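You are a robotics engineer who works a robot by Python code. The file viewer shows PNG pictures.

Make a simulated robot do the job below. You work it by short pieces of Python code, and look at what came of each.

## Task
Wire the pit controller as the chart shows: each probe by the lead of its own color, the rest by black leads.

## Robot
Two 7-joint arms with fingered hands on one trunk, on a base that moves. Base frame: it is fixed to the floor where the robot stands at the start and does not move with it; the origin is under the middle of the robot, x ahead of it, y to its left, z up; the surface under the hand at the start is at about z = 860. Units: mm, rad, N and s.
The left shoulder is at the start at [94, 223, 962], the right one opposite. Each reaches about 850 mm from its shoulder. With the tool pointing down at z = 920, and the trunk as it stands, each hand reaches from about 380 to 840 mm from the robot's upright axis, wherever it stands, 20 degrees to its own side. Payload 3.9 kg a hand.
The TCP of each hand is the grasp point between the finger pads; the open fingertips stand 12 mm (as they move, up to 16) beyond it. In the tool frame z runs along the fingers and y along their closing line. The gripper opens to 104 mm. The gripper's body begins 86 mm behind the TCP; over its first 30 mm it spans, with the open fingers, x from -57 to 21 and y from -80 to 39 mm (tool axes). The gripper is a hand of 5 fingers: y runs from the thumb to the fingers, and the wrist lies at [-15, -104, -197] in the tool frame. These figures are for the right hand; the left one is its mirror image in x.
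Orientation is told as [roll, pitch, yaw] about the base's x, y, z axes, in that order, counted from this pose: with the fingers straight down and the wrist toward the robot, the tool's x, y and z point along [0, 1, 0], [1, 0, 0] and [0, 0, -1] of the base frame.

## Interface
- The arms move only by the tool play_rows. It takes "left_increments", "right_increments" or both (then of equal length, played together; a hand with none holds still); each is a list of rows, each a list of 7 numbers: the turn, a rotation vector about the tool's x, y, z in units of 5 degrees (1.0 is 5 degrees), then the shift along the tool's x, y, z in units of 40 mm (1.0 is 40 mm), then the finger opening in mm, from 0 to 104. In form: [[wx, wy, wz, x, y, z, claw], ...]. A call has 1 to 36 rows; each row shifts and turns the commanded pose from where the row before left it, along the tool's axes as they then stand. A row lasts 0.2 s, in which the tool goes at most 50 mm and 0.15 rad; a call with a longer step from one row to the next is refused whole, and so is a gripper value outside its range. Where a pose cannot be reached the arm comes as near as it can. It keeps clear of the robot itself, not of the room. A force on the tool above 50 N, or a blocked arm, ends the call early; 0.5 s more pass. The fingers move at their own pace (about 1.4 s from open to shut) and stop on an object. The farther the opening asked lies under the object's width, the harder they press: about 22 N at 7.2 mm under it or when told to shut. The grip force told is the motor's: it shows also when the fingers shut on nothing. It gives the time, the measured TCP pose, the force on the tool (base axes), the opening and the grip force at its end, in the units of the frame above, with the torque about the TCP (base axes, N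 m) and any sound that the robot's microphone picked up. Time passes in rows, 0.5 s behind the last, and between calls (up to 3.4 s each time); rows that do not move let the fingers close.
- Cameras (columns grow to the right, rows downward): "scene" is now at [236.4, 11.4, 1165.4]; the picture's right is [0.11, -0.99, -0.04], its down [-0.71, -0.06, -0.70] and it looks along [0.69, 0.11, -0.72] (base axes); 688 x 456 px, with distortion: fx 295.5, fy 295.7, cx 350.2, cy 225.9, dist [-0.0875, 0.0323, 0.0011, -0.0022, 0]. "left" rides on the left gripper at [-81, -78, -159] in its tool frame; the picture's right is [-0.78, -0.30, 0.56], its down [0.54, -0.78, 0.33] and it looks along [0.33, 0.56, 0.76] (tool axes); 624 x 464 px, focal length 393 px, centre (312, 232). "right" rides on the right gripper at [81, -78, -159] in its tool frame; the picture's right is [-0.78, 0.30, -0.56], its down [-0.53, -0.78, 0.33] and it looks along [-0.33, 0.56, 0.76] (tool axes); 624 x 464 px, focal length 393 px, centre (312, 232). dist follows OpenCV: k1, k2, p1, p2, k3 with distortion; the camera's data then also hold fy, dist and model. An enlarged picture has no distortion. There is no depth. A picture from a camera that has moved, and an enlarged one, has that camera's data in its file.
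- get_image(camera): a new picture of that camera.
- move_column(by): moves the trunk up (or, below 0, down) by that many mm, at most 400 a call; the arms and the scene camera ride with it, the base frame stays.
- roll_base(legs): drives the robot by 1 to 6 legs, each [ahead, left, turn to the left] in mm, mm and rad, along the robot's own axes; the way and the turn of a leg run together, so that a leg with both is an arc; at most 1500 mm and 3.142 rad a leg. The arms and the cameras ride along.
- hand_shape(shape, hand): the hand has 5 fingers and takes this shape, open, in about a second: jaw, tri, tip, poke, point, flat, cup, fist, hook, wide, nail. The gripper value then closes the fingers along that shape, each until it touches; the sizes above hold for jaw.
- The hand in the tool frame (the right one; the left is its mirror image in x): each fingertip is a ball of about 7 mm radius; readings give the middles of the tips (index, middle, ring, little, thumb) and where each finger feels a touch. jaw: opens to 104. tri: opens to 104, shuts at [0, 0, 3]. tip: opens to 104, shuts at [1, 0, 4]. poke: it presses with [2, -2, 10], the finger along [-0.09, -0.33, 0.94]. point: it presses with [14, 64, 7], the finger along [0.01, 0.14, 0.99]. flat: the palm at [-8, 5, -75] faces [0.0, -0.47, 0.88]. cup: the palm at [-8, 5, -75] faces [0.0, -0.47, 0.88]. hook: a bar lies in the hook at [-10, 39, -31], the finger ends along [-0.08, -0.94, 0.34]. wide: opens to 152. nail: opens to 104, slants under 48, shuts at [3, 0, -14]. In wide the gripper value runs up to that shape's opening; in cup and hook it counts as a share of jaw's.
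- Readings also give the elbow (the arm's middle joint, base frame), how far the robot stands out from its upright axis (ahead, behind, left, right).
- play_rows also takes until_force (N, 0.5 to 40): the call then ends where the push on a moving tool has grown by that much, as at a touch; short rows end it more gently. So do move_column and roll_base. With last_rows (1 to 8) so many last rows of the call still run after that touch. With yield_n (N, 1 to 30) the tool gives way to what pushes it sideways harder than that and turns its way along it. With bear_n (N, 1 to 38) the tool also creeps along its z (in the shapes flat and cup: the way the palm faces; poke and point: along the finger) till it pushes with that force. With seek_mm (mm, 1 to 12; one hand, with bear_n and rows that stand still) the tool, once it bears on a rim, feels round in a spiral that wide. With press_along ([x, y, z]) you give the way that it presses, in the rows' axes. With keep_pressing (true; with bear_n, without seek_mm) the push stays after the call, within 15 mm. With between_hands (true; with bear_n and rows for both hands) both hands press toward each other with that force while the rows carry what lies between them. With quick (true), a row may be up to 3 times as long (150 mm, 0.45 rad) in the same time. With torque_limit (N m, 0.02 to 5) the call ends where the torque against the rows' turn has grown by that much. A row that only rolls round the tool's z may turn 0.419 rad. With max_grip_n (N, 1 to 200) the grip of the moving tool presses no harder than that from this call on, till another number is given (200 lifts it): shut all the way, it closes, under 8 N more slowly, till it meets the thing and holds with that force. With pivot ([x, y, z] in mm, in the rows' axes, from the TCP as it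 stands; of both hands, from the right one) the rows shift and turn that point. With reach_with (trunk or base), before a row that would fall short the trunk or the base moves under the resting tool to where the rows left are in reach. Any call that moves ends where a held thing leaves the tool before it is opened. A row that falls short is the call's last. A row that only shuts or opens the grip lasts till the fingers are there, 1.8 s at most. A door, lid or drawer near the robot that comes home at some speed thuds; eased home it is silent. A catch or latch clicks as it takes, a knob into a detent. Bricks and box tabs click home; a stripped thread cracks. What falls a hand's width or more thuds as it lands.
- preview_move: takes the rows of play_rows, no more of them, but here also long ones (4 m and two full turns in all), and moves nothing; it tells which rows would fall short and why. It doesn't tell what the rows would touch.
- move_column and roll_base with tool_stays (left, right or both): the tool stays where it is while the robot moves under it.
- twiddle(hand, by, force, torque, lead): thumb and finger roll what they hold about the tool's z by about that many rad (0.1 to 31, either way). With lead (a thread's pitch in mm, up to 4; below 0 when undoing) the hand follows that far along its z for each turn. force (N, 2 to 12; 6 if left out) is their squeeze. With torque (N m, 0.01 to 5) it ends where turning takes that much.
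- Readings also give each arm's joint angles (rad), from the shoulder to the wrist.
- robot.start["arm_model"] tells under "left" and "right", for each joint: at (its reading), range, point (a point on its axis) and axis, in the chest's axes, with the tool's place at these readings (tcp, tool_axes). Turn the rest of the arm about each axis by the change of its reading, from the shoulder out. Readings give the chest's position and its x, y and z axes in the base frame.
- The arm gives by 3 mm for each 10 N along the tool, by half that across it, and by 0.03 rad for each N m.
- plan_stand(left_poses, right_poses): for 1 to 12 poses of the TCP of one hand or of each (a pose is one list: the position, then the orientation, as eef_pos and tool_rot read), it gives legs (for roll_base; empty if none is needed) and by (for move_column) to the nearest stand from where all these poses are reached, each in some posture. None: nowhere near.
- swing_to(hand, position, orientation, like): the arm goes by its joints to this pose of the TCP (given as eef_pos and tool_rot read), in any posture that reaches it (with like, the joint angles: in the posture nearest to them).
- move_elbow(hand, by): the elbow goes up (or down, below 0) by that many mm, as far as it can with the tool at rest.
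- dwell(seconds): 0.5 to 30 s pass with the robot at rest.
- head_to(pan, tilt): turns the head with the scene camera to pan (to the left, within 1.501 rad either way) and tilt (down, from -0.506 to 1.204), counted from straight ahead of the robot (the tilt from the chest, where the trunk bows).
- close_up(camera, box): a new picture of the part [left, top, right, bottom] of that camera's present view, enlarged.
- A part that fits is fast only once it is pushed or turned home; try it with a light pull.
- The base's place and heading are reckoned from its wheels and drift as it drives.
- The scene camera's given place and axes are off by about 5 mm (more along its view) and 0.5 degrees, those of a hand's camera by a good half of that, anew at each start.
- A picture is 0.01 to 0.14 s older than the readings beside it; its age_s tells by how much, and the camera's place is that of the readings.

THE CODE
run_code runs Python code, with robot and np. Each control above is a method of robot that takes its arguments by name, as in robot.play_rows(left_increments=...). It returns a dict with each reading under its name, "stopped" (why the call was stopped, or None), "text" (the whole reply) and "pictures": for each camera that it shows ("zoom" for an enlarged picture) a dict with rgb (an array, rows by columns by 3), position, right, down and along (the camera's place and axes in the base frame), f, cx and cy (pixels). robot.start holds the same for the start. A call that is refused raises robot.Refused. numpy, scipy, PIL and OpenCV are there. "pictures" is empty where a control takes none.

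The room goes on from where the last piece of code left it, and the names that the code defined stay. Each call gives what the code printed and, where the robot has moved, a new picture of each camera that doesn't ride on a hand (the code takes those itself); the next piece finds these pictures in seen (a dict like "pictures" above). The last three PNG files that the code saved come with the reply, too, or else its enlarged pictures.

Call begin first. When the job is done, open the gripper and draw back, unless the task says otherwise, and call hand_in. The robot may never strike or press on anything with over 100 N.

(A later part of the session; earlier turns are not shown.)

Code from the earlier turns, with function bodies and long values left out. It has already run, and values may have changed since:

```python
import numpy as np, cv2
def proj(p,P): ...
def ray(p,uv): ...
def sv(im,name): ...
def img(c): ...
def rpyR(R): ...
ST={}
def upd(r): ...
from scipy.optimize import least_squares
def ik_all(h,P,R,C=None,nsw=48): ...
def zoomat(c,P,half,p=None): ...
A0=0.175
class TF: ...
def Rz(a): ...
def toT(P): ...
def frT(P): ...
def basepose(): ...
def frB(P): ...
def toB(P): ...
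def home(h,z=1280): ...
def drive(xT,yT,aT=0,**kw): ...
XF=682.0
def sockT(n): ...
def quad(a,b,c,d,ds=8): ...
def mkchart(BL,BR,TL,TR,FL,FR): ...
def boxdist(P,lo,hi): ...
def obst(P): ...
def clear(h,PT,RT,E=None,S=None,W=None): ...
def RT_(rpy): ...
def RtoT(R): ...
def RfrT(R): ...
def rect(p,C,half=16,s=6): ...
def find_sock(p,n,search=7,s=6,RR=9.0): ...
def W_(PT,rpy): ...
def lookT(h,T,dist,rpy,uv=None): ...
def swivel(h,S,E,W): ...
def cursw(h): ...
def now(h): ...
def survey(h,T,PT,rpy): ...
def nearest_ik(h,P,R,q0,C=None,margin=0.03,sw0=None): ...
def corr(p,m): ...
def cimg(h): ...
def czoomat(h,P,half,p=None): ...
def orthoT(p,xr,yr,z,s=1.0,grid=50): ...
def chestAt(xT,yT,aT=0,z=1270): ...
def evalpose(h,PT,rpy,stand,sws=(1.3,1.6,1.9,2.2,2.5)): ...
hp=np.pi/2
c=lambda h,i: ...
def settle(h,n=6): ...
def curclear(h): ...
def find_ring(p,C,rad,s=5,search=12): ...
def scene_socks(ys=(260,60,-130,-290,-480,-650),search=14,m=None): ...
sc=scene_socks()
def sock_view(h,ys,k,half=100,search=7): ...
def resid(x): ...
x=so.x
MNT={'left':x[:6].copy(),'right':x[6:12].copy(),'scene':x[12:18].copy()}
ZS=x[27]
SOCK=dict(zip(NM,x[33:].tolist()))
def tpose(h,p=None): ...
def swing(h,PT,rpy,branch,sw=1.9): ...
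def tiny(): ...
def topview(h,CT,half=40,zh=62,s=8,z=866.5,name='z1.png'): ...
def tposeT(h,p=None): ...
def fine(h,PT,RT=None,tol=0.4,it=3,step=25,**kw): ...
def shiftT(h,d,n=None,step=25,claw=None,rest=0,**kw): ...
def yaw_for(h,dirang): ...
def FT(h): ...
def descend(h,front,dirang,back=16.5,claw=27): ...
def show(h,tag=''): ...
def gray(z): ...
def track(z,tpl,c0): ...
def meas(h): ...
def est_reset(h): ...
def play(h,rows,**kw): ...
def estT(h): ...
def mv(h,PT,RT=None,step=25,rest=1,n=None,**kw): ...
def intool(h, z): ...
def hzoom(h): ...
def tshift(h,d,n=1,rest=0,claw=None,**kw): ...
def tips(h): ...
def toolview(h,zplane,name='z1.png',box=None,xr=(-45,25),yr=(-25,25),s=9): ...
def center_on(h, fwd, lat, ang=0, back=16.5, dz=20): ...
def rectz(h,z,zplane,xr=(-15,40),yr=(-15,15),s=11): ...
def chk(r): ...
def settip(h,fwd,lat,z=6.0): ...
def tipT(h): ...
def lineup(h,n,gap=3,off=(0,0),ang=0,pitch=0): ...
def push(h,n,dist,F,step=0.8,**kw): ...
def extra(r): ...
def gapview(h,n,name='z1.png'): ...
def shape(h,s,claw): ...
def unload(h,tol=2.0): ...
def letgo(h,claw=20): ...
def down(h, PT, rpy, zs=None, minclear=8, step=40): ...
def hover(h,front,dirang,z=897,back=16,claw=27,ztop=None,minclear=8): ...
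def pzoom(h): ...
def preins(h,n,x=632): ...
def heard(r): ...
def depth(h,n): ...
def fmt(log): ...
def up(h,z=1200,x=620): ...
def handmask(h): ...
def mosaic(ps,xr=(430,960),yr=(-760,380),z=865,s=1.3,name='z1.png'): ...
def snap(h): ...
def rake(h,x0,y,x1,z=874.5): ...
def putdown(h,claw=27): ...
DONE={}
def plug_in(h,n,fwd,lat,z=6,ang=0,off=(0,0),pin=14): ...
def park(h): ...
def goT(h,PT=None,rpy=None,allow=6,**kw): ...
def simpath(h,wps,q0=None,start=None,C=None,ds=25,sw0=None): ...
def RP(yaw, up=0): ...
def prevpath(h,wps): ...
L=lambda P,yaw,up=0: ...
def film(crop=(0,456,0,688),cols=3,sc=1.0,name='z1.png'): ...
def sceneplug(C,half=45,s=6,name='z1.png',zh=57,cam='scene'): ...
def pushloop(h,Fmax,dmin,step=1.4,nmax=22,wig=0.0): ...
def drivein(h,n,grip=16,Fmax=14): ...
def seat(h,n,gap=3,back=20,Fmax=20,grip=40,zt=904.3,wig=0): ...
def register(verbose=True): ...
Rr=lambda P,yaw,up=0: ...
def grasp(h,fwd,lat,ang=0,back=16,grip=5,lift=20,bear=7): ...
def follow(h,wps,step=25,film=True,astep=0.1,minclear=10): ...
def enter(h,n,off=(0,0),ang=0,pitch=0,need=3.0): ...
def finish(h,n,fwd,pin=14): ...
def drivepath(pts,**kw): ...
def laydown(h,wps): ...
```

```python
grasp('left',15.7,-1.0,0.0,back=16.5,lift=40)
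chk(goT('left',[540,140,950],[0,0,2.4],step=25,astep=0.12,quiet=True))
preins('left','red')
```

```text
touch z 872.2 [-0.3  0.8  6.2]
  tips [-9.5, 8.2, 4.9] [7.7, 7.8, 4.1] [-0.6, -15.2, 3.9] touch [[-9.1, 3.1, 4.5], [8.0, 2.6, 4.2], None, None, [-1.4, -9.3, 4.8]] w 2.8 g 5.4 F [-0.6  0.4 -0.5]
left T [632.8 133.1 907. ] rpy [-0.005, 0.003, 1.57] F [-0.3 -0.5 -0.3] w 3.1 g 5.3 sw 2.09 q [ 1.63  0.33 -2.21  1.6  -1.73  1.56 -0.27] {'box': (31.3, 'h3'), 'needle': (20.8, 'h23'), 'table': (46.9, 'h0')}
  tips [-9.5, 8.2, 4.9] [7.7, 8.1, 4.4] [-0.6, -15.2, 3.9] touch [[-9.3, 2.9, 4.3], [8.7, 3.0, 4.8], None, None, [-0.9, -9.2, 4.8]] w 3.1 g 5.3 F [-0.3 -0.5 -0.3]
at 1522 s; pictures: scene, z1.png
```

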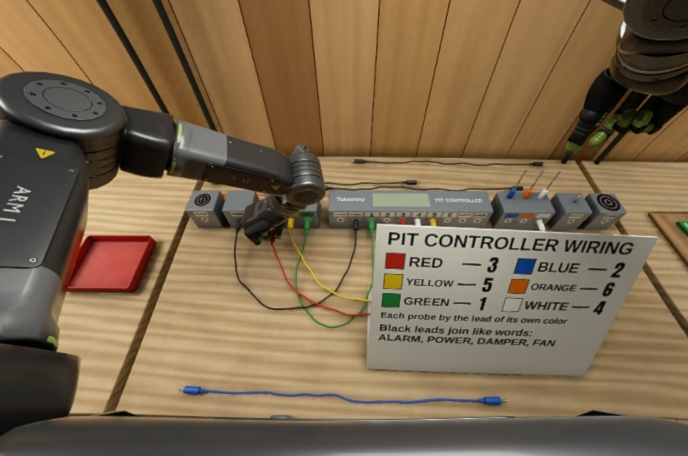

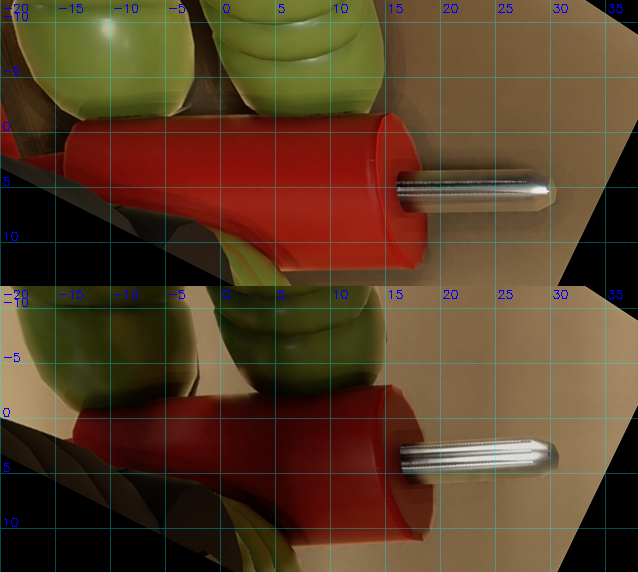

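```python
plug_in('left','red',30.8,3.6,5.8,ang=-0.04)
```

```text
enter red (0, 0) -1.7:-0 -0.2:0 0.6:-0 1.9:-1 2.4:-2 2.9:-3 4.2:-4 [-4.   0.1  0.1]
  push 23.1:-4,0,1 22.8:-5,0,1 22.8:-6,-0,1 21.8:-8,0,1 20.5:-10,0,2 19.9:-9,0,1 18.8:-13,2,0 18.8:-14,1,1 snap 0
  tips [-2.1, 8.9, 3.7] [9.3, -3.5, -54.1] [0.5, -10.5, 2.1] touch [[-2.1, 4.9, 3.7], None, None, None, [-1.5, -6.4, 3.7]] w 7.9 g 21.8 F [-0.7  0.7  0.4]
  >> ['heard: snap']
  push 24.0:-2,-0,0 23.4:-4,2,1 23.2:-6,-1,-0 22.7:-9,-1,2 22.9:-11,1,2 19.8:-10,-1,1 18.7:-10,1,1 18.3:-11,-0,2 snap 3
at 1570 s; pictures: scene, z1.png
```

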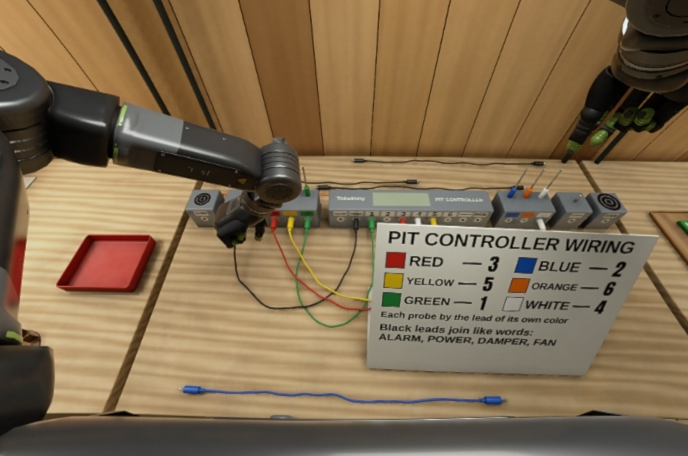

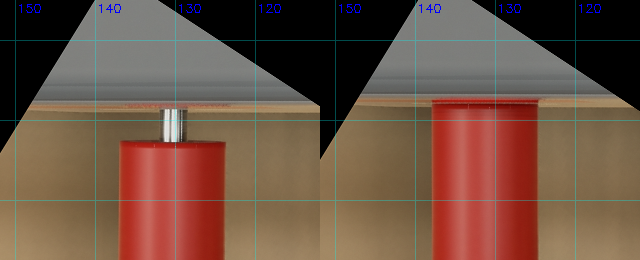

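```python
up('left'); shape('left','tri',27); goT('left',[640,180,1200],[0,0,hp],quiet=True)
drivepath([(-80,-20,0)]); register()
hover('left',[314,259],hp,ztop=1050)
hang=[L([325,255,1000],3.0),L([350,250,1200],2.4,0.3),L([370,270,1380],1.9,0.8),L([370,290,1500],hp,1.1)]
lay=[L([370,300,1490],hp,1.1),L([420,213,1420],hp,1.0),L([470,126,1370],hp,0.9),L([520,40,1295],hp,0.75)]
print(simpath('left',hang+lay)); print(prevpath('left',hang+lay))
```

```text
base T [-77. -20.   0.] 0.004 t 1579.1 []
reg n=3 shift [ 2.92  0.95 -1.51] rms 0.35 base [-80. -22.   0.]
left T [313.8 242.8 897.4] rpy [0.003, 0.0, 3.136] F [ 0.4  0.6 -0.3] w 27.6 g 0.0 sw 2.09 q [ 1.57  0.59 -2.19  1.34 -1.01  1.51  0.55] {'table': (37.4, 'h1')}
{'ok': True, 'jump': 0.1, 'q2': 0.78, 'q': array([ 2.08,  0.03, -1.85,  1.2 , -1.91,  1.83, -0.34]), 'sw': 2.07, 'dsw': 0.18, 'worst': {'table': (57.9, 'h1')}}
every row is in reach
at 1586 s; pictures: scene, z1.png
```

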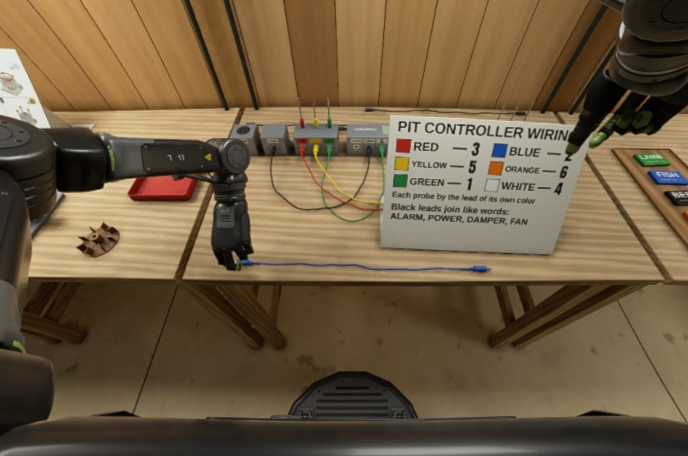

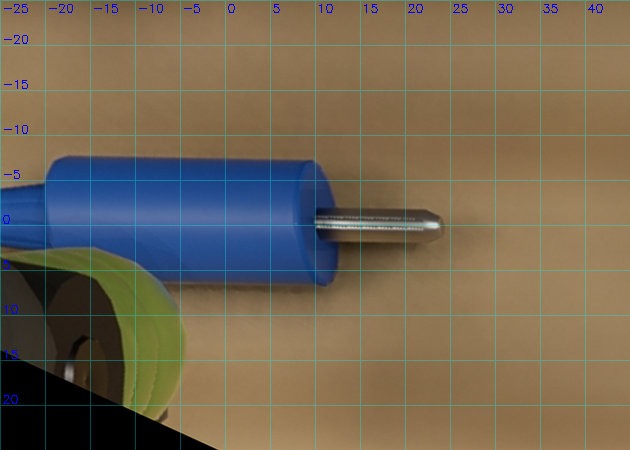

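```python
grasp('left',10.2,-2.2,0.015,back=16.5)
follow('left',hang,step=30,astep=0.12,film=False)
laydown('left',lay)
drivepath([(140,-200,0)],tool_stays='left')
follow('left',[L([575,-50,1190],hp,0.4)],step=30)
drivepath([(228,-240,0)],tool_stays='left'); register()
follow('left',[L([625,-130,1040],hp,0)],step=30)
film((60,456,0,460),cols=3,name='z2.png',sc=0.6)
preins('left','c2')
```

```text
touch z 871.1 [-1.   0.7  6.1]
  tips [-9.3, 10.4, 4.0] [9.0, 8.7, 3.7] [0.1, -13.9, 3.1] touch [[-9.2, 4.2, 4.1], [8.0, 3.1, 3.6], None, None, [-0.5, -8.8, 3.9]] w 7.7 g 5.3 F [-0.3  0.1 -0.6]
Traceback (most recent call last):
  File "code118", line 3, in <module>
    follow('left',hang,step=30,astep=0.12,film=False)
    ~~~~~~^^^^^^^^^^^^^^^^^^^^^^^^^^^^^^^^^^^^^^^^^^^
  File "code99", line 12, in follow
    chk(goT(h,toT(P),RtoT(R),step=step,astep=astep,quiet=True,allow=25,minclear=minclear))
        ~~~^^^^^^^^^^^^^^^^^^^^^^^^^^^^^^^^^^^^^^^^^^^^^^^^^^^^^^^^^^^^^^^^^^^^^^^^^^^^^^
  File "code70", line 4, in goT
    r=_goT(h,PT,rpy,**kw)
  File "code22", line 24, in goT
    if not s['ok'] or any(v[0]<minclear for v in s['worst'].values()): raise RuntimeError('path: %s'%s)
                                                                       ^^^^^^^^^^^^^^^^^^^^^^^^^^^^^^^^
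RuntimeError: path: {'ok': False, 'jump': 0.19, 'q2': 2.5, 'q': array([-0.08,  2.5 ,  0.73,  1.9 , -1.72,  1.5 , -0.39]), 'sw': 2.26, 'dsw': 0.12, 'worst': {}}
at 1598 s; pictures: scene, 3104_zoom.png
```

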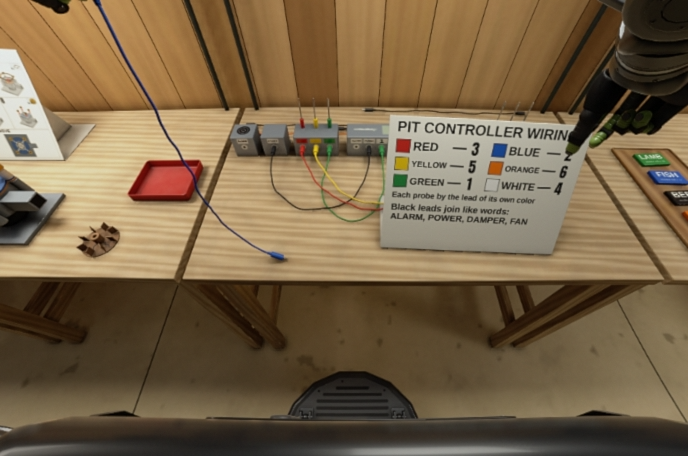

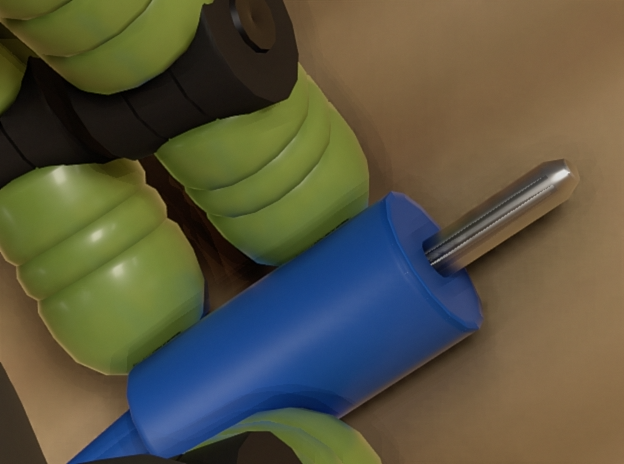

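```python
def nearest_ik(h,P,R,q0,C=None,margin=0.02,sw0=None):
    so=[o for o in ik_all(h,P,R,C,nsw=120) if o['m']>margin and (o['q'][1]<1.57)==(q0[1]<1.57)]
    if not so: return None
    for o in so: o['sw']=swivel(h,o['S'],o['E'],o['W'])
    return min(so,key=lambda o:np.abs(o['q']-q0)@[.05,.05,.05,.3,.6,.6,.6]+2*abs(o['sw']-sw0))
now('left')
follow('left',hang[3:],step=30,astep=0.12,film=False)
laydown('left',lay)
drivepath([(140,-200,0)],tool_stays='left')
follow('left',[L([575,-50,1190],hp,0.4)],step=30)
drivepath([(228,-240,0)],tool_stays='left'); register()
follow('left',[L([625,-130,1040],hp,0)],step=30)
film((60,456,0,460),cols=3,name='z2.png',sc=0.6)
preins('left','c2')
```

```text
left T [ 370.9  271.  1381.5] rpy [-0.801, -0.007, 1.903] F [ 0.3  0.1 -0.2] w 7.7 g 5.8 sw 2.28 q [ 2.68  0.53 -2.23  1.84 -1.57  1.9  -0.14] {}
  at [ 371.  292. 1498.] t 1600.8 tz [3.6, 4.2, 3.9]
  at [ 371.  300. 1491.] t 1602.5 tz [3.9, 3.7, 4.0]
  at [ 368.  299. 1448.] t 1607.0 tz [4.6, 4.4, 4.5]
  at [ 519.   38. 1296.] t 1613.0 tz [4.3, 4.2, 3.8]
base T [ 136. -199.    0.] -0.001 t 1619.3 []
  at [ 574.  -49. 1190.] t 1620.7 tz [4.0, 3.9, 3.8]
base T [ 229. -245.    0.] -0.003 t 1624.0 []
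reg n=12 shift [-4.69 -1.89 -1.85] rms 0.09 base [ 234. -245.    0.]
  at [ 625. -130. 1039.] t 1626.4 tz [3.6, 3.9, 4.2]
left T [ 632.5 -136.6  907.3] rpy [-0.001, -0.002, 1.579] F [-0.7  0.2 -1.2] w 8.7 g 4.7 sw 2.02 q [ 1.59  0.14 -2.15  1.61 -1.63  1.64 -0.08] {'chart': (58.1, 'h11'), 'box': (31.9, 'h3'), 'table': (47.4, 'h0')}
  tips [-9.4, 10.0, 2.6] [8.8, 8.0, 4.1] [0.0, -14.4, 2.7] touch [[-10.0, 4.4, 4.4], [9.0, 3.0, 4.4], None, None, [-0.6, -8.8, 4.9]] w 8.7 g 4.7 F [-0.7  0.2 -1.2]
at 1630 s; pictures: scene, z2.png, z1.png
```

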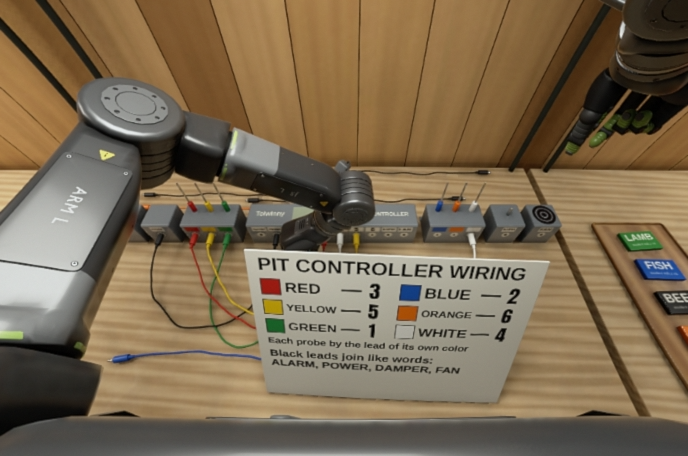

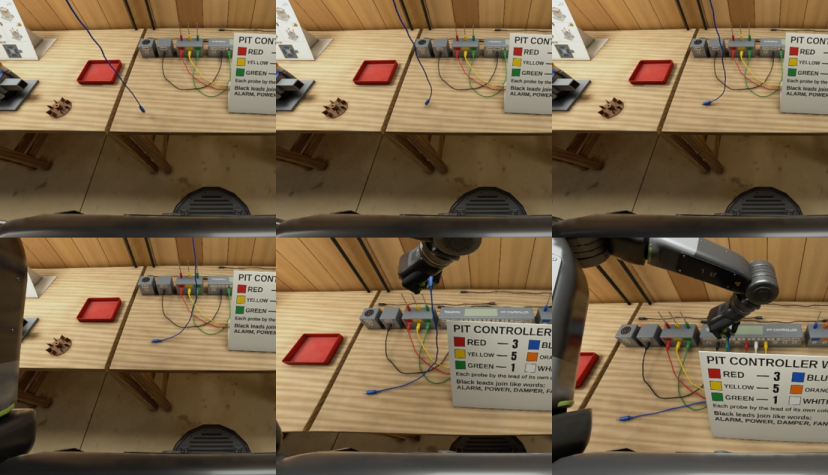

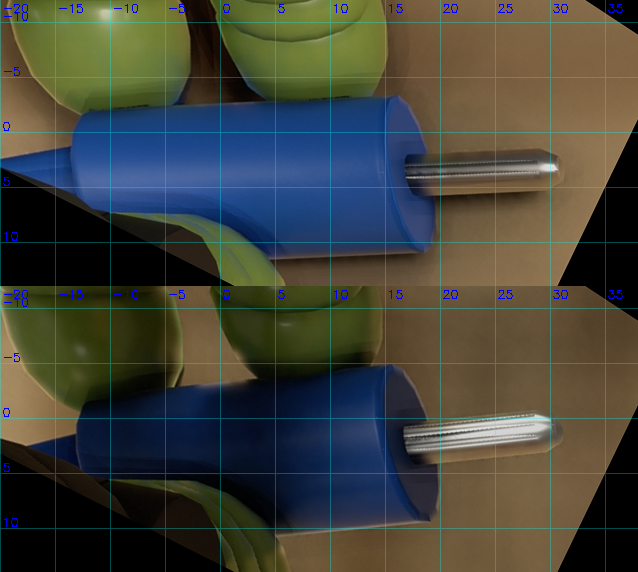

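```python
def plug_in(h,n,fwd,lat,z=6,ang=0,off=(0,0),pin=14,pitch=0):
    settip(h,fwd,lat,z)
    if not enter(h,n,off=off,ang=ang,pitch=pitch,need=3.0):
        sv(rectz(h,pzoom(h),6,xr=(-20,38),yr=(-12,14)),'z1.png'); return False
    return finish(h,n,fwd,pin)
plug_in('left','c2',31.9,2.5,3.5,ang=-0.04,pitch=0.06)
```

```text
enter c2 (0, 0) -0.7:-1 -0.2:-1 1.4:-1 3.4:-1 4.2:-1 [-1.5  0.3  1.1]
  push 27.2:-4,0,0 24.8:-4,-0,0 23.7:-2,-0,1 22.6:-5,-1,1 22.3:-6,0,2 22.4:-8,1,-0 20.8:-10,-0,2 20.4:-12,1,1 20.2:-15,-1,2 snap 0
  tips [-1.0, 8.2, 4.3] [9.5, -3.7, -53.3] [0.0, -12.0, 1.4] touch [[-0.7, 5.3, 4.6], None, None, None, [0.0, -7.1, 4.0]] w 6.4 g 22.1 F [-0.7  0.3 -0.2]
  >> ['heard: snap']
  push 25.7:-2,1,0 25.5:-4,0,-0 25.0:-8,1,1 24.9:-8,1,0 24.0:-11,1,0 22.8:-10,0,1 21.6:-9,-1,-1 20.7:-11,1,1 20.5:-13,0,2 snap 3
at 1677 s; pictures: scene, z1.png
```

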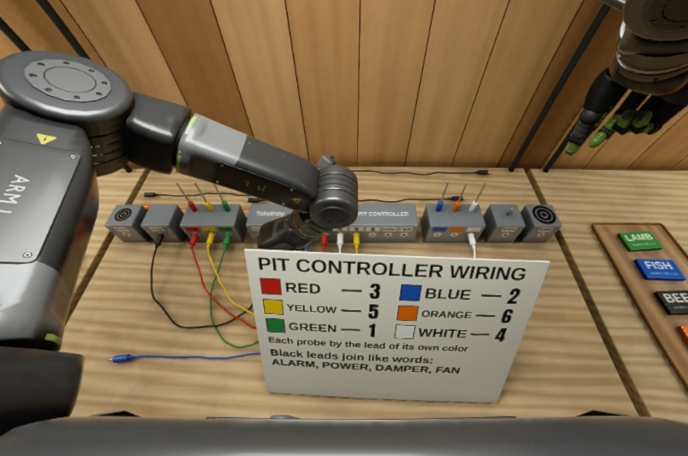

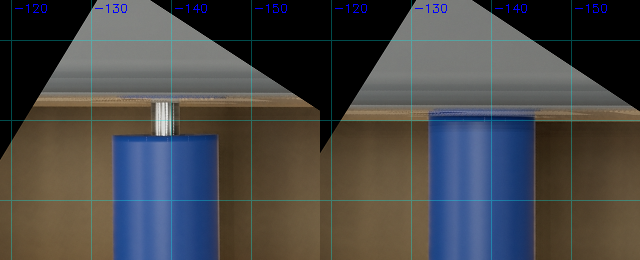

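```python
print(len(x),len(sc))
def rectf(p,C,hy,hz,s):
    U,V=np.meshgrid(np.arange(-hy,hy+1e-6,1/s),np.arange(-hz,hz+1e-6,1/s))
    P=frT(np.stack([np.full_like(U,C[0]),C[1]-U,C[2]-V],-1)); uv=proj(p,P).astype(np.float32); H,W=p['rgb'].shape[:2]
    ok=(uv[...,0]>=0)&(uv[...,0]<W-1)&(uv[...,1]>=0)&(uv[...,1]<H-1)
    return cv2.remap(p['rgb'],uv[...,0],uv[...,1],cv2.INTER_CUBIC),ok
a_,o_=TF.a,TF.o.copy(); TF.a=A0+x[26]*1e-3; TF.o=np.array([x[24],x[25],0]); LAB={}
for z,n,f in sc:
    im,ok=rectf(corr(z,MNT['scene']),sockT(n)+[0,0,21],19,10,4)
    if ok.all(): LAB[n]=im
TF.a,TF.o=a_,o_; print(list(LAB))
def find_label(p,n,search=12,s=4):
    C=sockT(n)+[0,0,21]; im,ok=rectf(p,C,19+search,10+search,s)
    if ok.mean()<0.98: return None
    m=cv2.matchTemplate(im.astype(np.float32),LAB[n].astype(np.float32),cv2.TM_CCOEFF_NORMED); j,i=np.unravel_index(np.argmax(m),m.shape)
    if min(i,j)==0 or j==m.shape[0]-1 or i==m.shape[1]-1: return None
    di=0.5*(m[j,i-1]-m[j,i+1])/(m[j,i-1]-2*m[j,i]+m[j,i+1]); dj=0.5*(m[j-1,i]-m[j+1,i])/(m[j-1,i]-2*m[j,i]+m[j+1,i])
    X=C+[0,search-(i+di)/s,search-(j+dj)/s]; return dict(C=C,uv=proj(p,frT(X)),score=float(m[j,i]),X=X)
def register(verbose=True):
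    aT=basepose()[1]-TF.a
    if abs(ST['head pan, tilt'][0]+aT)>0.03 or abs(ST['head pan, tilt'][1]-0.95)>0.02: upd(robot.head_to(pan=float(-aT),tilt=0.95))
    upd(robot.dwell(seconds=0.7))
    yb=toT(basepose()[0])[1]; p=corr(img('scene'),MNT['scene']); ob=[]
    for y in [y for y in (260,60,-130,-290,-480,-650) if 60<proj(p,frT([XF,y,ZS]))[0]<630]:
        q=corr(zoomat('scene',frT([XF,y,ZS+10]),60,p),MNT['scene'])
        for n in SOCK:
            if abs(SOCK[n]-y)>130: continue
            f=find_sock(q,n,search=14,s=4) if n not in DONE else None
            if f and f['score']>0.85: ob.append((q,sockT(n),f['uv']))
            f=find_label(q,n) if n in LAB else None
            if f and f['score']>0.85: ob.append((q,f['C'],f['uv']))
    if len(ob)<3: print('registration failed',len(ob)); return False
    def f(v):
        out=[]
        for q,C,uv in ob:
            X=Rz(TF.a+v[2]*1e-3)@(C-[XF,yb,0])+frT([XF,yb,0])+[v[0],v[1],0]
            d=ray(q,uv); w=X-q['position']; e=w-d*(d@w); out+=[e@q['right'],e@q['down']]
        return np.r_[out,v[2]*0.02]
    s=least_squares(f,np.zeros(3),loss='soft_l1',f_scale=0.3); v=s.x
    c=frT([XF,yb,0])+[v[0],v[1],0]; TF.a+=v[2]*1e-3; TF.o=c-Rz(TF.a)@[XF,yb,0]
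    if verbose: print('reg n=%d shift %s rms %.2f base %s'%(len(ob),v,np.sqrt((s.fun[:-1]**2).mean()),toT(basepose()[0]).round(0)))
    return True
up('left'); shape('left','tri',27); goT('left',[640,-10,1200],[0,0,hp],quiet=True); register()
drivepath([(60,-50,0)]); register()
sceneplug([402,195])
```

```text
53 24
['ALARM', 'POWER', 'red', 'yellow', 'green', 'cALARM', 'cPOWER', 'c1', 'c2', 'c3', 'c4', 'c5', 'c6', 'cDAMPER', 'cFAN', 'blue', 'orange', 'white', 'DAMPER', 'FAN']
reg n=31 shift [-0.08 -0.01 -0.08] rms 0.07 base [ 234. -245.    0.]
base T [ 65. -50.   0.] -0.004 t 1687.3 []
reg n=13 shift [ 4.58 -0.74  0.24] rms 0.12 base [ 61. -49.   0.]
at 1688 s; pictures: scene, z1.png
```

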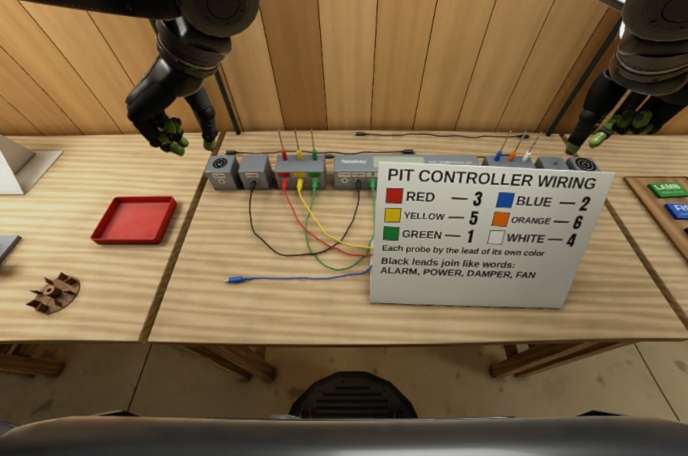

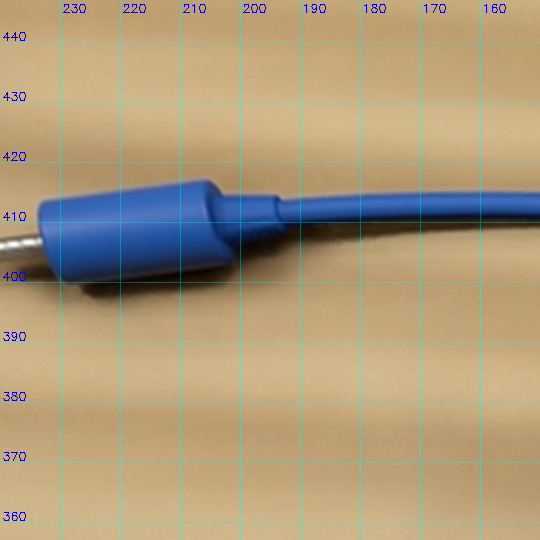

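```python
evalpose('left',[660,-439,905],[0,0,hp],(225,-360,-0.3),sws=(1.7,1.9,2.1))
hover('left',[407,231.5],1.687,ztop=1050);
```

```text
left [660, -439, 905] [0.   0.   1.57] (225, -360, -0.3) reach 549
   sw 1.7 [[1.16, -1.68, 1.87, -0.08]] {'chart': (33.8, 'upper'), 'box': (4.0, 'h3'), 'needle': (20.6, 'h23')}
   sw 1.9 [[1.16, -1.53, 1.77, -0.08]] {'box': (4.0, 'h3'), 'needle': (20.6, 'h23')}
   sw 2.1 [[1.16, -1.39, 1.67, -0.09]] {'box': (4.0, 'h3'), 'needle': (20.6, 'h23')}
left T [407.6 215.2 897.4] rpy [-0.001, 0.004, -3.031] F [-0.   0.5  0. ] w 28.1 g 0.1 sw 2.06 q [ 1.58  0.72 -2.19  1.54 -1.03  1.41  0.73] {'table': (37.3, 'h0')}
at 1696 s; pictures: scene, z1.png
```

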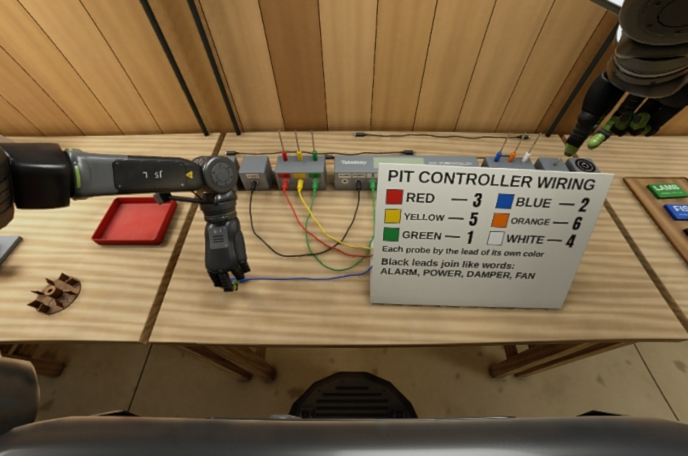

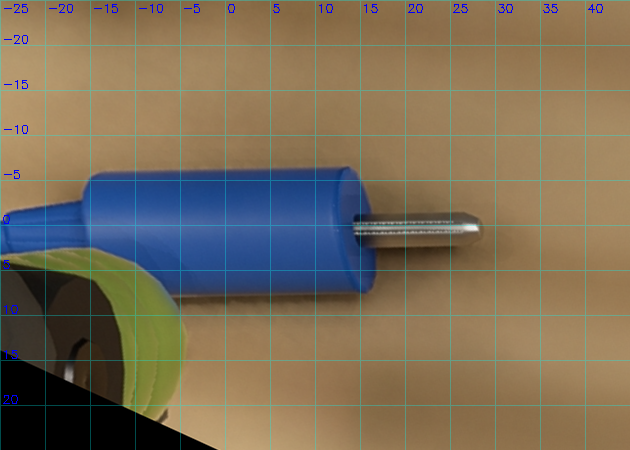

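```python
grasp('left',14.4,-1.4,-0.02,back=16.5)
follow('left',[L([480,150,1020],2.4),L([570,20,1190],hp,0.2)],step=30,astep=0.13)
drivepath([(190,-200,0)],tool_stays='left')
follow('left',[L([620,-220,1250],hp,0.3)],step=30)
drivepath([(225,-360,-0.3)],tool_stays='left'); register()
follow('left',[L([625,-400,1150],hp,0.1),L([625,-437,1020],hp,0)],step=30)
film((60,456,0,560),cols=3,name='z2.png',sc=0.6)
preins('left','blue')
```

```text
touch z 871.8 [-0.6  2.   6.5]
  tips [-7.6, 11.0, 4.0] [8.8, 11.9, 3.7] [-0.1, -11.8, 3.2] touch [[-7.7, 5.7, 5.0], [9.0, 5.4, 3.7], None, None, [-0.1, -5.8, 4.0]] w 6.6 g 4.4 F [-0.3 -0.3  0.9]
  at [ 571.   21. 1191.] t 1706.1 tz [5.3, 5.9, 3.9]
base T [ 186. -197.    0.] -0.004 t 1710.8 []
  at [ 621. -221. 1249.] t 1713.1 tz [5.3, 5.3, 4.2]
base T [ 219. -362.    0.] -0.305 t 1719.8 []
reg n=27 shift [-4.02  2.83  4.01] rms 0.07 base [ 222. -364.    0.]
  at [ 624. -438. 1020.] t 1725.8 tz [5.4, 6.6, 4.3]
left T [ 631.5 -436.3  906. ] rpy [0.001, 0.005, 1.569] F [ 0.5  0.2 -0.3] w 6.8 g 4.6 sw 1.95 q [ 1.51 -0.02 -2.06  1.3  -1.47  1.72  0.04] {'chart': (63.5, 'upper'), 'box': (32.4, 'h3'), 'needle': (19.5, 'h23'), 'table': (45.8, 'h1')}
  tips [-9.0, 9.2, 4.0] [9.6, 11.4, 3.7] [0.8, -11.4, 3.2] touch [[-9.1, 5.4, 5.8], [8.5, 5.8, 6.1], None, None, [-0.5, -5.6, 4.1]] w 6.8 g 4.6 F [ 0.5  0.2 -0.3]
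at 1729 s; pictures: scene, z2.png, z1.png
```

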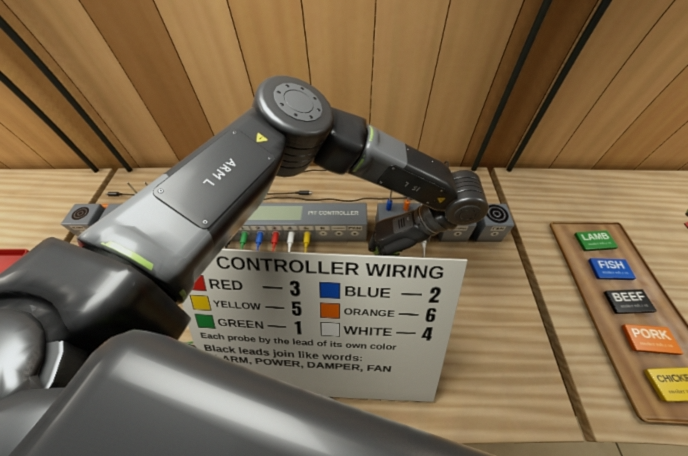

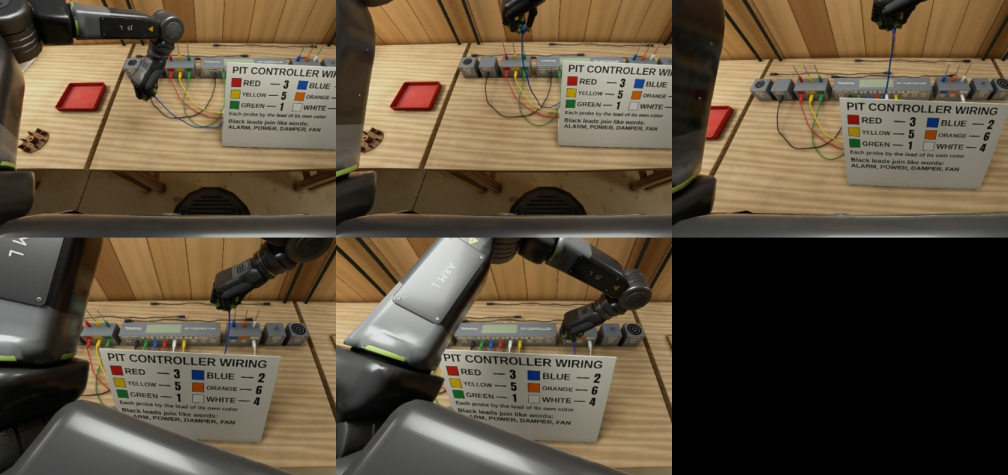

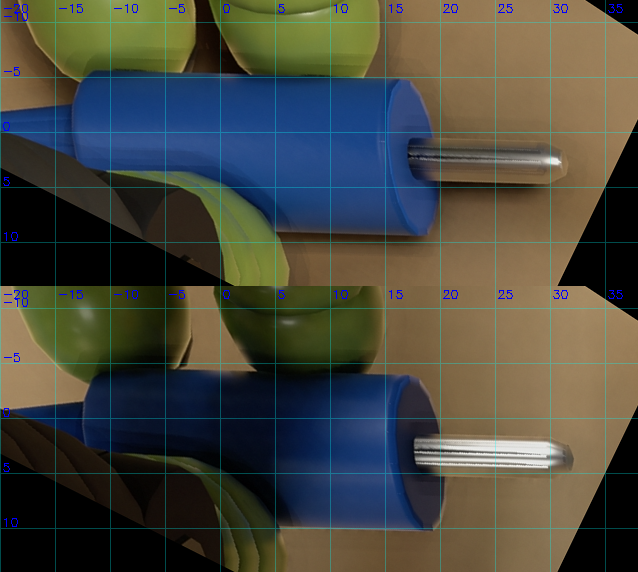

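```python
plug_in('left','blue',31.8,3.05,7.0,ang=0.015)
```

```text
enter blue (0, 0) -1.4:-0 0.2:0 0.7:-1 1.8:-1 2.7:-2 3.8:-4 [-4.2  0.1  0.1]
  >> ['heard: snap']
  push 25.6:-3,0,0 25.1:-2,-0,1 23.7:-5,-0,0 23.3:-6,1,1 23.0:-8,-0,-0 21.8:-8,1,1 21.2:-11,0,1 20.8:-13,0,1 17.4:-11,-0,-1 17.1:-12,-0,-0 17.2:-14,-0,1 snap 3
at 1754 s; pictures: scene, z1.png
```

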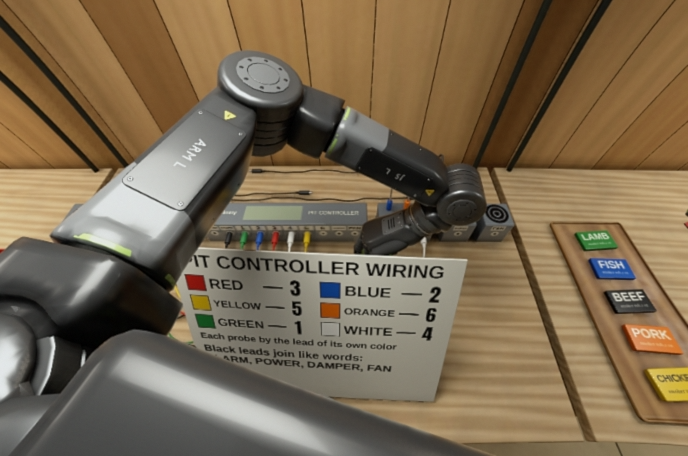

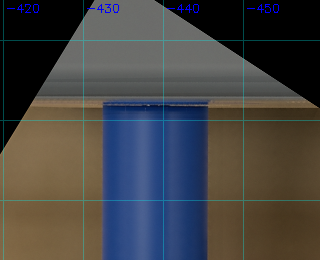

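```python
import inspect
up('left'); shape('left','tri',27)
print(now('left'), now('right'))
names=[k for k,v in globals().items() if callable(v) and hasattr(v,'__code__')]
print(names)
```

```text
left T [ 619.8 -407.8 1199.1] rpy [0.004, 0.004, 1.577] F [-0.9  0.3 -0.7] w 26.7 g 0.1 sw 2.26 q [ 2.22  0.1  -2.02  1.52 -0.93  1.94 -0.09] {}
right T [ 499.6 -767.2 1230.6] rpy [-0.008, 0.002, -1.309] F [ 0.5 -0.1 -0.7] w 27.9 g 0.1 sw 1.91 q [ 2.54  0.92 -2.17  2.14 -1.58  1.78 -1.16] {}
None None
['save', 'proj', 'ray', 'onz', 'onplane', 'tri', 'ortho', 'sv', 'img', 'zoom', 'Rrpy', 'rpyR', 'upd', 'pose', 'rows_between', 'brief', 'extra', 'play', 'goto', 'prev', 'least_squares', 'rotm', 'fk_chest', 'chest', 'fk', 'ik_all', 'zoomat', 'camR', 'lookpos', 'camT', 'addcal', 'Rz', 'toT', 'frT', 'planeview', 'basepose', 'frB', 'toB', 'home', 'drive', 'sockT', 'quad', 'mkchart', 'boxdist', 'obst', 'clear', 'RT_', 'RtoT', 'RfrT', 'now', 'rect', 'find_sock', 'nearest_ik', 'simpath', 'W_', 'goT', '_extra', 'lookT', 'swivel', 'cursw', 'survey', 'corr', 'resid', 'cimg', 'czoomat', 'orthoT', 'chestAt', 'evalpose', 'Rr', 'c', 'settle', 'curclear', 'find_ring', 'scene_socks', 'sock_view', 'register', 'tpose', 'swing', 'tiny', 'topview', 'tposeT', 'fine', 'shiftT', 'yaw_for', 'FT', 'descend', 'show', 'gray', 'track', '_play', 'meas', 'est_reset', 'estT', 'mv', 'intool', 'hzoom', 'tshift', 'tips', 'hover', 'toolview', 'center_on', 'rectz', 'chk', 'settip', 'tipT', 'lineup', 'push', '_extra2', 'gapview', 'shape', 'seat', 'unload', 'letgo', 'down', 'pzoom', 'grasp', 'preins', 'heard', 'depth', 'enter', 'drivein', 'fmt', 'up', 'handmask', 'mosaic', 'snap', 'rake', 'putdown', 'plug_in', 'finish', 'park', '_goT', '_simpath', 'RP', 'prevpath', 'L', 'follow', 'film', 'sceneplug', 'pushloop', 'drivepath',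 'laydown', 'rectf', 'find_label']
at 1757 s; pictures: scene
```

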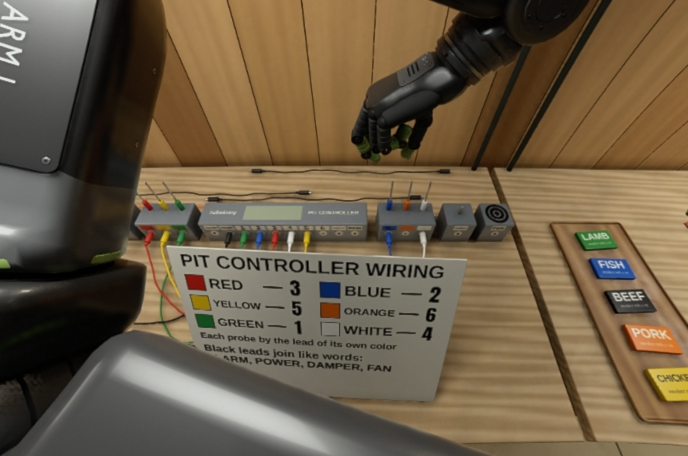

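```python
import dis
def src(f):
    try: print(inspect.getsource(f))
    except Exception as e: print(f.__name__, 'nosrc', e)
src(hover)
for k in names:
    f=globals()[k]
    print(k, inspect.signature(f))
```

```text
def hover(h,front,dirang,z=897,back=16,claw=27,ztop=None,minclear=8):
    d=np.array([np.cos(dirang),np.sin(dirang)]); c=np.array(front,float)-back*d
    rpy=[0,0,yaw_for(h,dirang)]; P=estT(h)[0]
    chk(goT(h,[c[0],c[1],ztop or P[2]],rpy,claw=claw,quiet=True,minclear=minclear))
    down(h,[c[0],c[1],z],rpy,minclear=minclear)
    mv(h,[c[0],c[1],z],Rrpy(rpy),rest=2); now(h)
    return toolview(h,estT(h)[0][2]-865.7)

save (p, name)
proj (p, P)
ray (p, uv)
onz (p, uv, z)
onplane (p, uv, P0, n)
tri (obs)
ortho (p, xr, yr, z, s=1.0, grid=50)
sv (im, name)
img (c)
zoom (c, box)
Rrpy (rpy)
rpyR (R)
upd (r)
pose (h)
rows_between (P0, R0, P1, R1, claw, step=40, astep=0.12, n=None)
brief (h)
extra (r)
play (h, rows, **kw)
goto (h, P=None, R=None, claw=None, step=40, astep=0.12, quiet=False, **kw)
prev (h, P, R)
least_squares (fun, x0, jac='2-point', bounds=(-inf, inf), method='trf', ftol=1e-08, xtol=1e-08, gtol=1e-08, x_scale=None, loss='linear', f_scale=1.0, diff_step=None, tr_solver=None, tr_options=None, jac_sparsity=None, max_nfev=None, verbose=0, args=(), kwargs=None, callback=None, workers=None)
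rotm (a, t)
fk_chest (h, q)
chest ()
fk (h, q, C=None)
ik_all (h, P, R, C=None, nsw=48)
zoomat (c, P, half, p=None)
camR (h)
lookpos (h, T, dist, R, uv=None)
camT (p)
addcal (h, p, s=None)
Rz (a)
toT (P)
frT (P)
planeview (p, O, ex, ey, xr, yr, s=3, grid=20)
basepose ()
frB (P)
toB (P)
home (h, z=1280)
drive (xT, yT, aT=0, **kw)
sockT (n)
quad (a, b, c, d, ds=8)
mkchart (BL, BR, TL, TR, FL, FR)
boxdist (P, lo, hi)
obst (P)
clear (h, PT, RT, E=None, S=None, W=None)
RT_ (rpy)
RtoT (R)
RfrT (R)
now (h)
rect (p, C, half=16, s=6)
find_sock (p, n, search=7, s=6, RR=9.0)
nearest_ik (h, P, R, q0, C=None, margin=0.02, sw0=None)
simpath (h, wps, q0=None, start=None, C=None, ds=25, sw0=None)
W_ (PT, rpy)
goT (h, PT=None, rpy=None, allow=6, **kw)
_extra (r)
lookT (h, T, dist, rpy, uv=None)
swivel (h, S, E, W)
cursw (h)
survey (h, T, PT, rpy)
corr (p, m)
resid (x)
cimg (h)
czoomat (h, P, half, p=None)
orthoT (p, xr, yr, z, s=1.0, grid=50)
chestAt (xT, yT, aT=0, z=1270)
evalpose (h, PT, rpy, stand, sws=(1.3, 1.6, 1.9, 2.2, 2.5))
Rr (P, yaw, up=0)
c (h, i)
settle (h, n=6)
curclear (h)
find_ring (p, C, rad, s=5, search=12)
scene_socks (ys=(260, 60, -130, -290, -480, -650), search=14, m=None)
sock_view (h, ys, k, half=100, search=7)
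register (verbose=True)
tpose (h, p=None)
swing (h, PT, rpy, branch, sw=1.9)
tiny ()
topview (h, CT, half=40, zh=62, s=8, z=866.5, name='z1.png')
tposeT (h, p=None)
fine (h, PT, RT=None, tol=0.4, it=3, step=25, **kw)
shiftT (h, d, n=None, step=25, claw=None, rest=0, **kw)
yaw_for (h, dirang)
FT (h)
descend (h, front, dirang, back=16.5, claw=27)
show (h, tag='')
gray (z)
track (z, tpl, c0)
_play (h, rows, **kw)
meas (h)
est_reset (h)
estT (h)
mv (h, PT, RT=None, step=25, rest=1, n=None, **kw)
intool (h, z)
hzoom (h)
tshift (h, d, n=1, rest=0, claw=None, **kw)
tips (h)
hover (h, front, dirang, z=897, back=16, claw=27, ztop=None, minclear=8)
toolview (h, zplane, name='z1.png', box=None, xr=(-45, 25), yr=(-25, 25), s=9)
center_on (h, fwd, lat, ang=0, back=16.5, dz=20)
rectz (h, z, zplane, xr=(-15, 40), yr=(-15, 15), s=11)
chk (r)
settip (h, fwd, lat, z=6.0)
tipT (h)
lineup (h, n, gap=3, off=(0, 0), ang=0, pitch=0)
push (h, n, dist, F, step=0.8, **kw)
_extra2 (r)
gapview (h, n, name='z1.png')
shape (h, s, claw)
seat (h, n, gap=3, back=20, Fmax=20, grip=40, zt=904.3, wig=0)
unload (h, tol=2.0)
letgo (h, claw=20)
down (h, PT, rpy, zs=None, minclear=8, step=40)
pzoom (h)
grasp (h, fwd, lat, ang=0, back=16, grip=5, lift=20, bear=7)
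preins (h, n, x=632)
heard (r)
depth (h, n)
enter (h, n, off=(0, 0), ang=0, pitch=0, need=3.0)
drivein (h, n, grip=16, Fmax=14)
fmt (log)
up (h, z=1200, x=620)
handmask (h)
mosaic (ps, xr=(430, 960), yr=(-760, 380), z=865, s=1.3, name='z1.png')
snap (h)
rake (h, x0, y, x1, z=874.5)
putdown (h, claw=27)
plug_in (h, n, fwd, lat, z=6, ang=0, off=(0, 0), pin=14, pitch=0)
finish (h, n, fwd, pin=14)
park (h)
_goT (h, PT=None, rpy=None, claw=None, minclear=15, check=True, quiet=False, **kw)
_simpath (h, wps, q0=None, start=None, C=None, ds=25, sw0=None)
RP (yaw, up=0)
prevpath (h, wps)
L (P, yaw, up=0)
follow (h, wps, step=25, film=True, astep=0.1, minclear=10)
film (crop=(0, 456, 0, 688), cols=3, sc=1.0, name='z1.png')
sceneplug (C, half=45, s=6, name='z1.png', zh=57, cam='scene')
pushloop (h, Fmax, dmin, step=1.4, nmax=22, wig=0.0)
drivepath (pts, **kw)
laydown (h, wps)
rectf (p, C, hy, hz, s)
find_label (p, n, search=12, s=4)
at 1757 s; pictures: none, as the robot has not moved
```

```python
register()
p=corr(img('scene'),MNT['scene'])
ims=[]
for yc in (-550,-260):
    z=corr(zoomat('scene',frT([850,yc,865.7]),90,p),MNT['scene'])
    ims.append(orthoT(z,(740,960),(yc-150,yc+150),865.7,2.4,20))
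sv(np.hstack(ims[::-1]),'z1.png')
for P,rpy in [([792,-221.5,877],[0,0,0]),([839,-218.5,877],[0,0,0])]:
    evalpose('left',P,rpy,(222,-364,-0.305))
```

```text
reg n=27 shift [-0.    0.1   0.19] rms 0.07 base [ 222. -364.    0.]
left [792, -221.5, 877] [0 0 0] (222, -364, -0.305) reach 439
   sw 1.3 [[1.73, 0.47, -1.16, 1.16], [1.73, -2.67, 1.16, -1.98]] {'chart': (31.4, 'fore'), 'box': (3.0, 'h14')}
   sw 1.6 [[1.73, 0.54, -1.06, 1.36], [1.73, -2.6, 1.06, -1.78]] {'box': (3.0, 'h14')}
   sw 1.9 [[1.73, 0.61, -0.91, 1.64], [1.73, -2.54, 0.91, -1.5]] {'box': (3.0, 'h14')}
   sw 2.2 [[1.73, 0.62, -0.79, 1.86], [1.73, -2.52, 0.79, -1.28]] {'box': (3.0, 'h14')}
left [839, -218.5, 877] [0 0 0] (222, -364, -0.305) reach 481
   sw 1.3 [[1.54, 0.55, -1.07, 1.08], [1.54, -2.59, 1.07, -2.06]] {'chart': (20.6, 'upper')}
   sw 1.6 [[1.54, 0.64, -0.97, 1.26], [1.54, -2.51, 0.97, -1.88]] {'chart': (35.8, 'upper')}
   sw 1.9 [[1.54, 0.7, -0.85, 1.45], [1.54, -2.44, 0.85, -1.69]] {}
   sw 2.2 [[1.54, 0.75, -0.68, 1.72], [1.54, -2.39, 0.68, -1.42]] {}
at 1758 s; pictures: scene, z1.png
```

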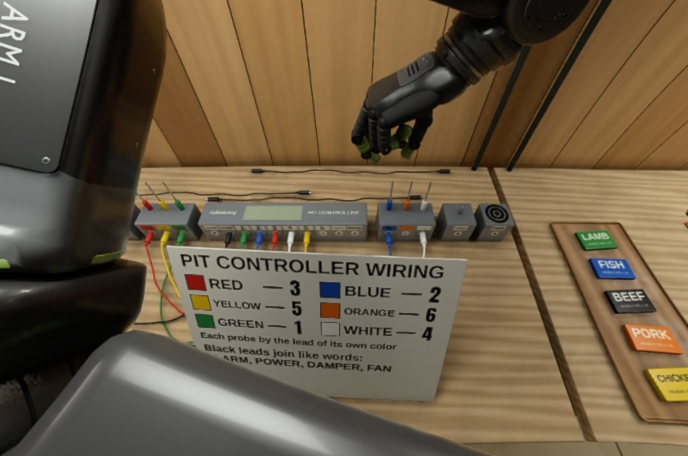

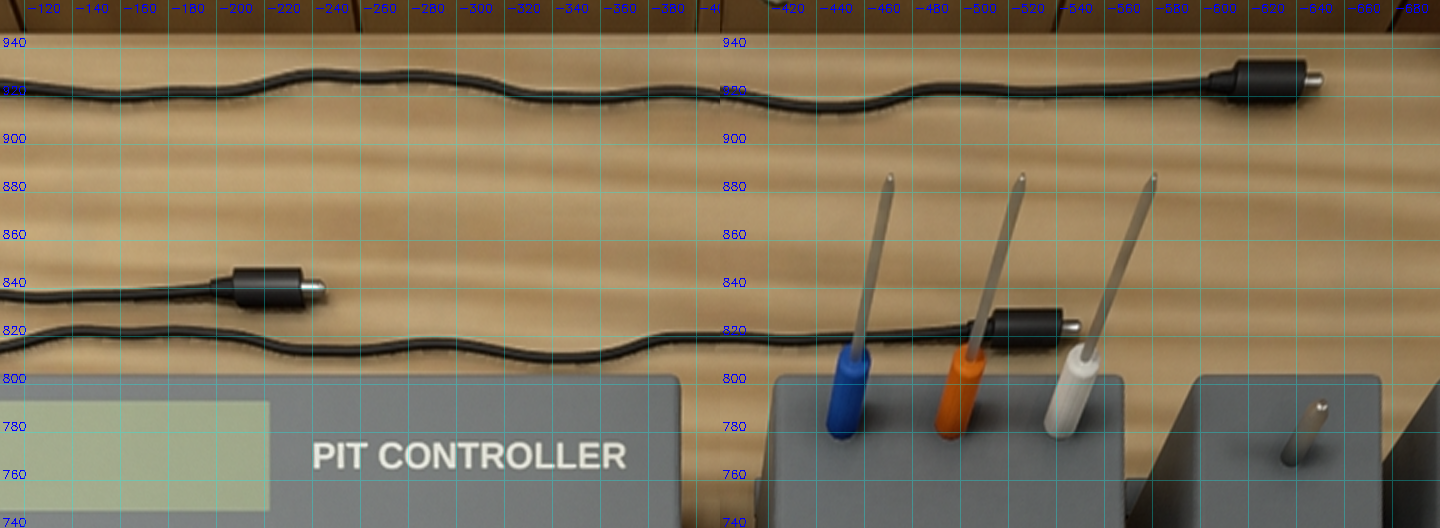

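```python
print(laydown.__code__.co_filename, plug_in.__code__.co_filename, up.__code__.co_filename)
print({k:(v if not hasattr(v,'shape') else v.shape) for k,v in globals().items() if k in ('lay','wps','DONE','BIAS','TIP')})
try:
    print([ (toT(P).round(0).tolist(), np.round(rpyR(RtoT(R)),2).tolist()) for P,R in lay])
except Exception as e: print(e)
```

```text
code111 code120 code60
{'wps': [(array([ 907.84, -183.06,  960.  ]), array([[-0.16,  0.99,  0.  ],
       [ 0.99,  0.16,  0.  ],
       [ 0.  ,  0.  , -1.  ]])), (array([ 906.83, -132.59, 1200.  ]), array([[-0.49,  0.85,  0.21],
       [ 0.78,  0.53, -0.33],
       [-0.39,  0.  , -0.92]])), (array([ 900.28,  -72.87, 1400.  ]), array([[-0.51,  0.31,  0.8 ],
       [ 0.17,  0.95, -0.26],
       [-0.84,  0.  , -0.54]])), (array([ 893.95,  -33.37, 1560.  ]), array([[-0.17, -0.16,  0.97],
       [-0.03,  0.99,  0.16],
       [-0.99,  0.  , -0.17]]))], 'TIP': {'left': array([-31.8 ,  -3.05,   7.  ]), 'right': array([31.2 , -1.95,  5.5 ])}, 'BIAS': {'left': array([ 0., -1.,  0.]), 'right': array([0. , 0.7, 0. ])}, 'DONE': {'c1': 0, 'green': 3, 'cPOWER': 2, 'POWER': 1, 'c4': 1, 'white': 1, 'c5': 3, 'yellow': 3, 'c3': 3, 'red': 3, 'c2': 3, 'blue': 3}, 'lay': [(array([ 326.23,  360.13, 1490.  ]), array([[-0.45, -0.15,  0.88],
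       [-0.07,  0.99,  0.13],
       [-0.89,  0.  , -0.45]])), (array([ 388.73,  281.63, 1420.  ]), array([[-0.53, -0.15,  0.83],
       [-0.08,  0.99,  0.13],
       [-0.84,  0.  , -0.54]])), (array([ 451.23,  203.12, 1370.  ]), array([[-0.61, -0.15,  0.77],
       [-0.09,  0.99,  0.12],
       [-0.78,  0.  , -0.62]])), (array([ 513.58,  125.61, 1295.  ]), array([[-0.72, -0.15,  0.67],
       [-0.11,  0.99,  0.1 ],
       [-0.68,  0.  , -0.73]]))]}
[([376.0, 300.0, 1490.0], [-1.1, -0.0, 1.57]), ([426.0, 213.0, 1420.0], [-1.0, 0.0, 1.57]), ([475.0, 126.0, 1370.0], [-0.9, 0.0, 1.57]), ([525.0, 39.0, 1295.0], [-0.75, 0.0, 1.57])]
at 1758 s; pictures: none, as the robot has not moved
```

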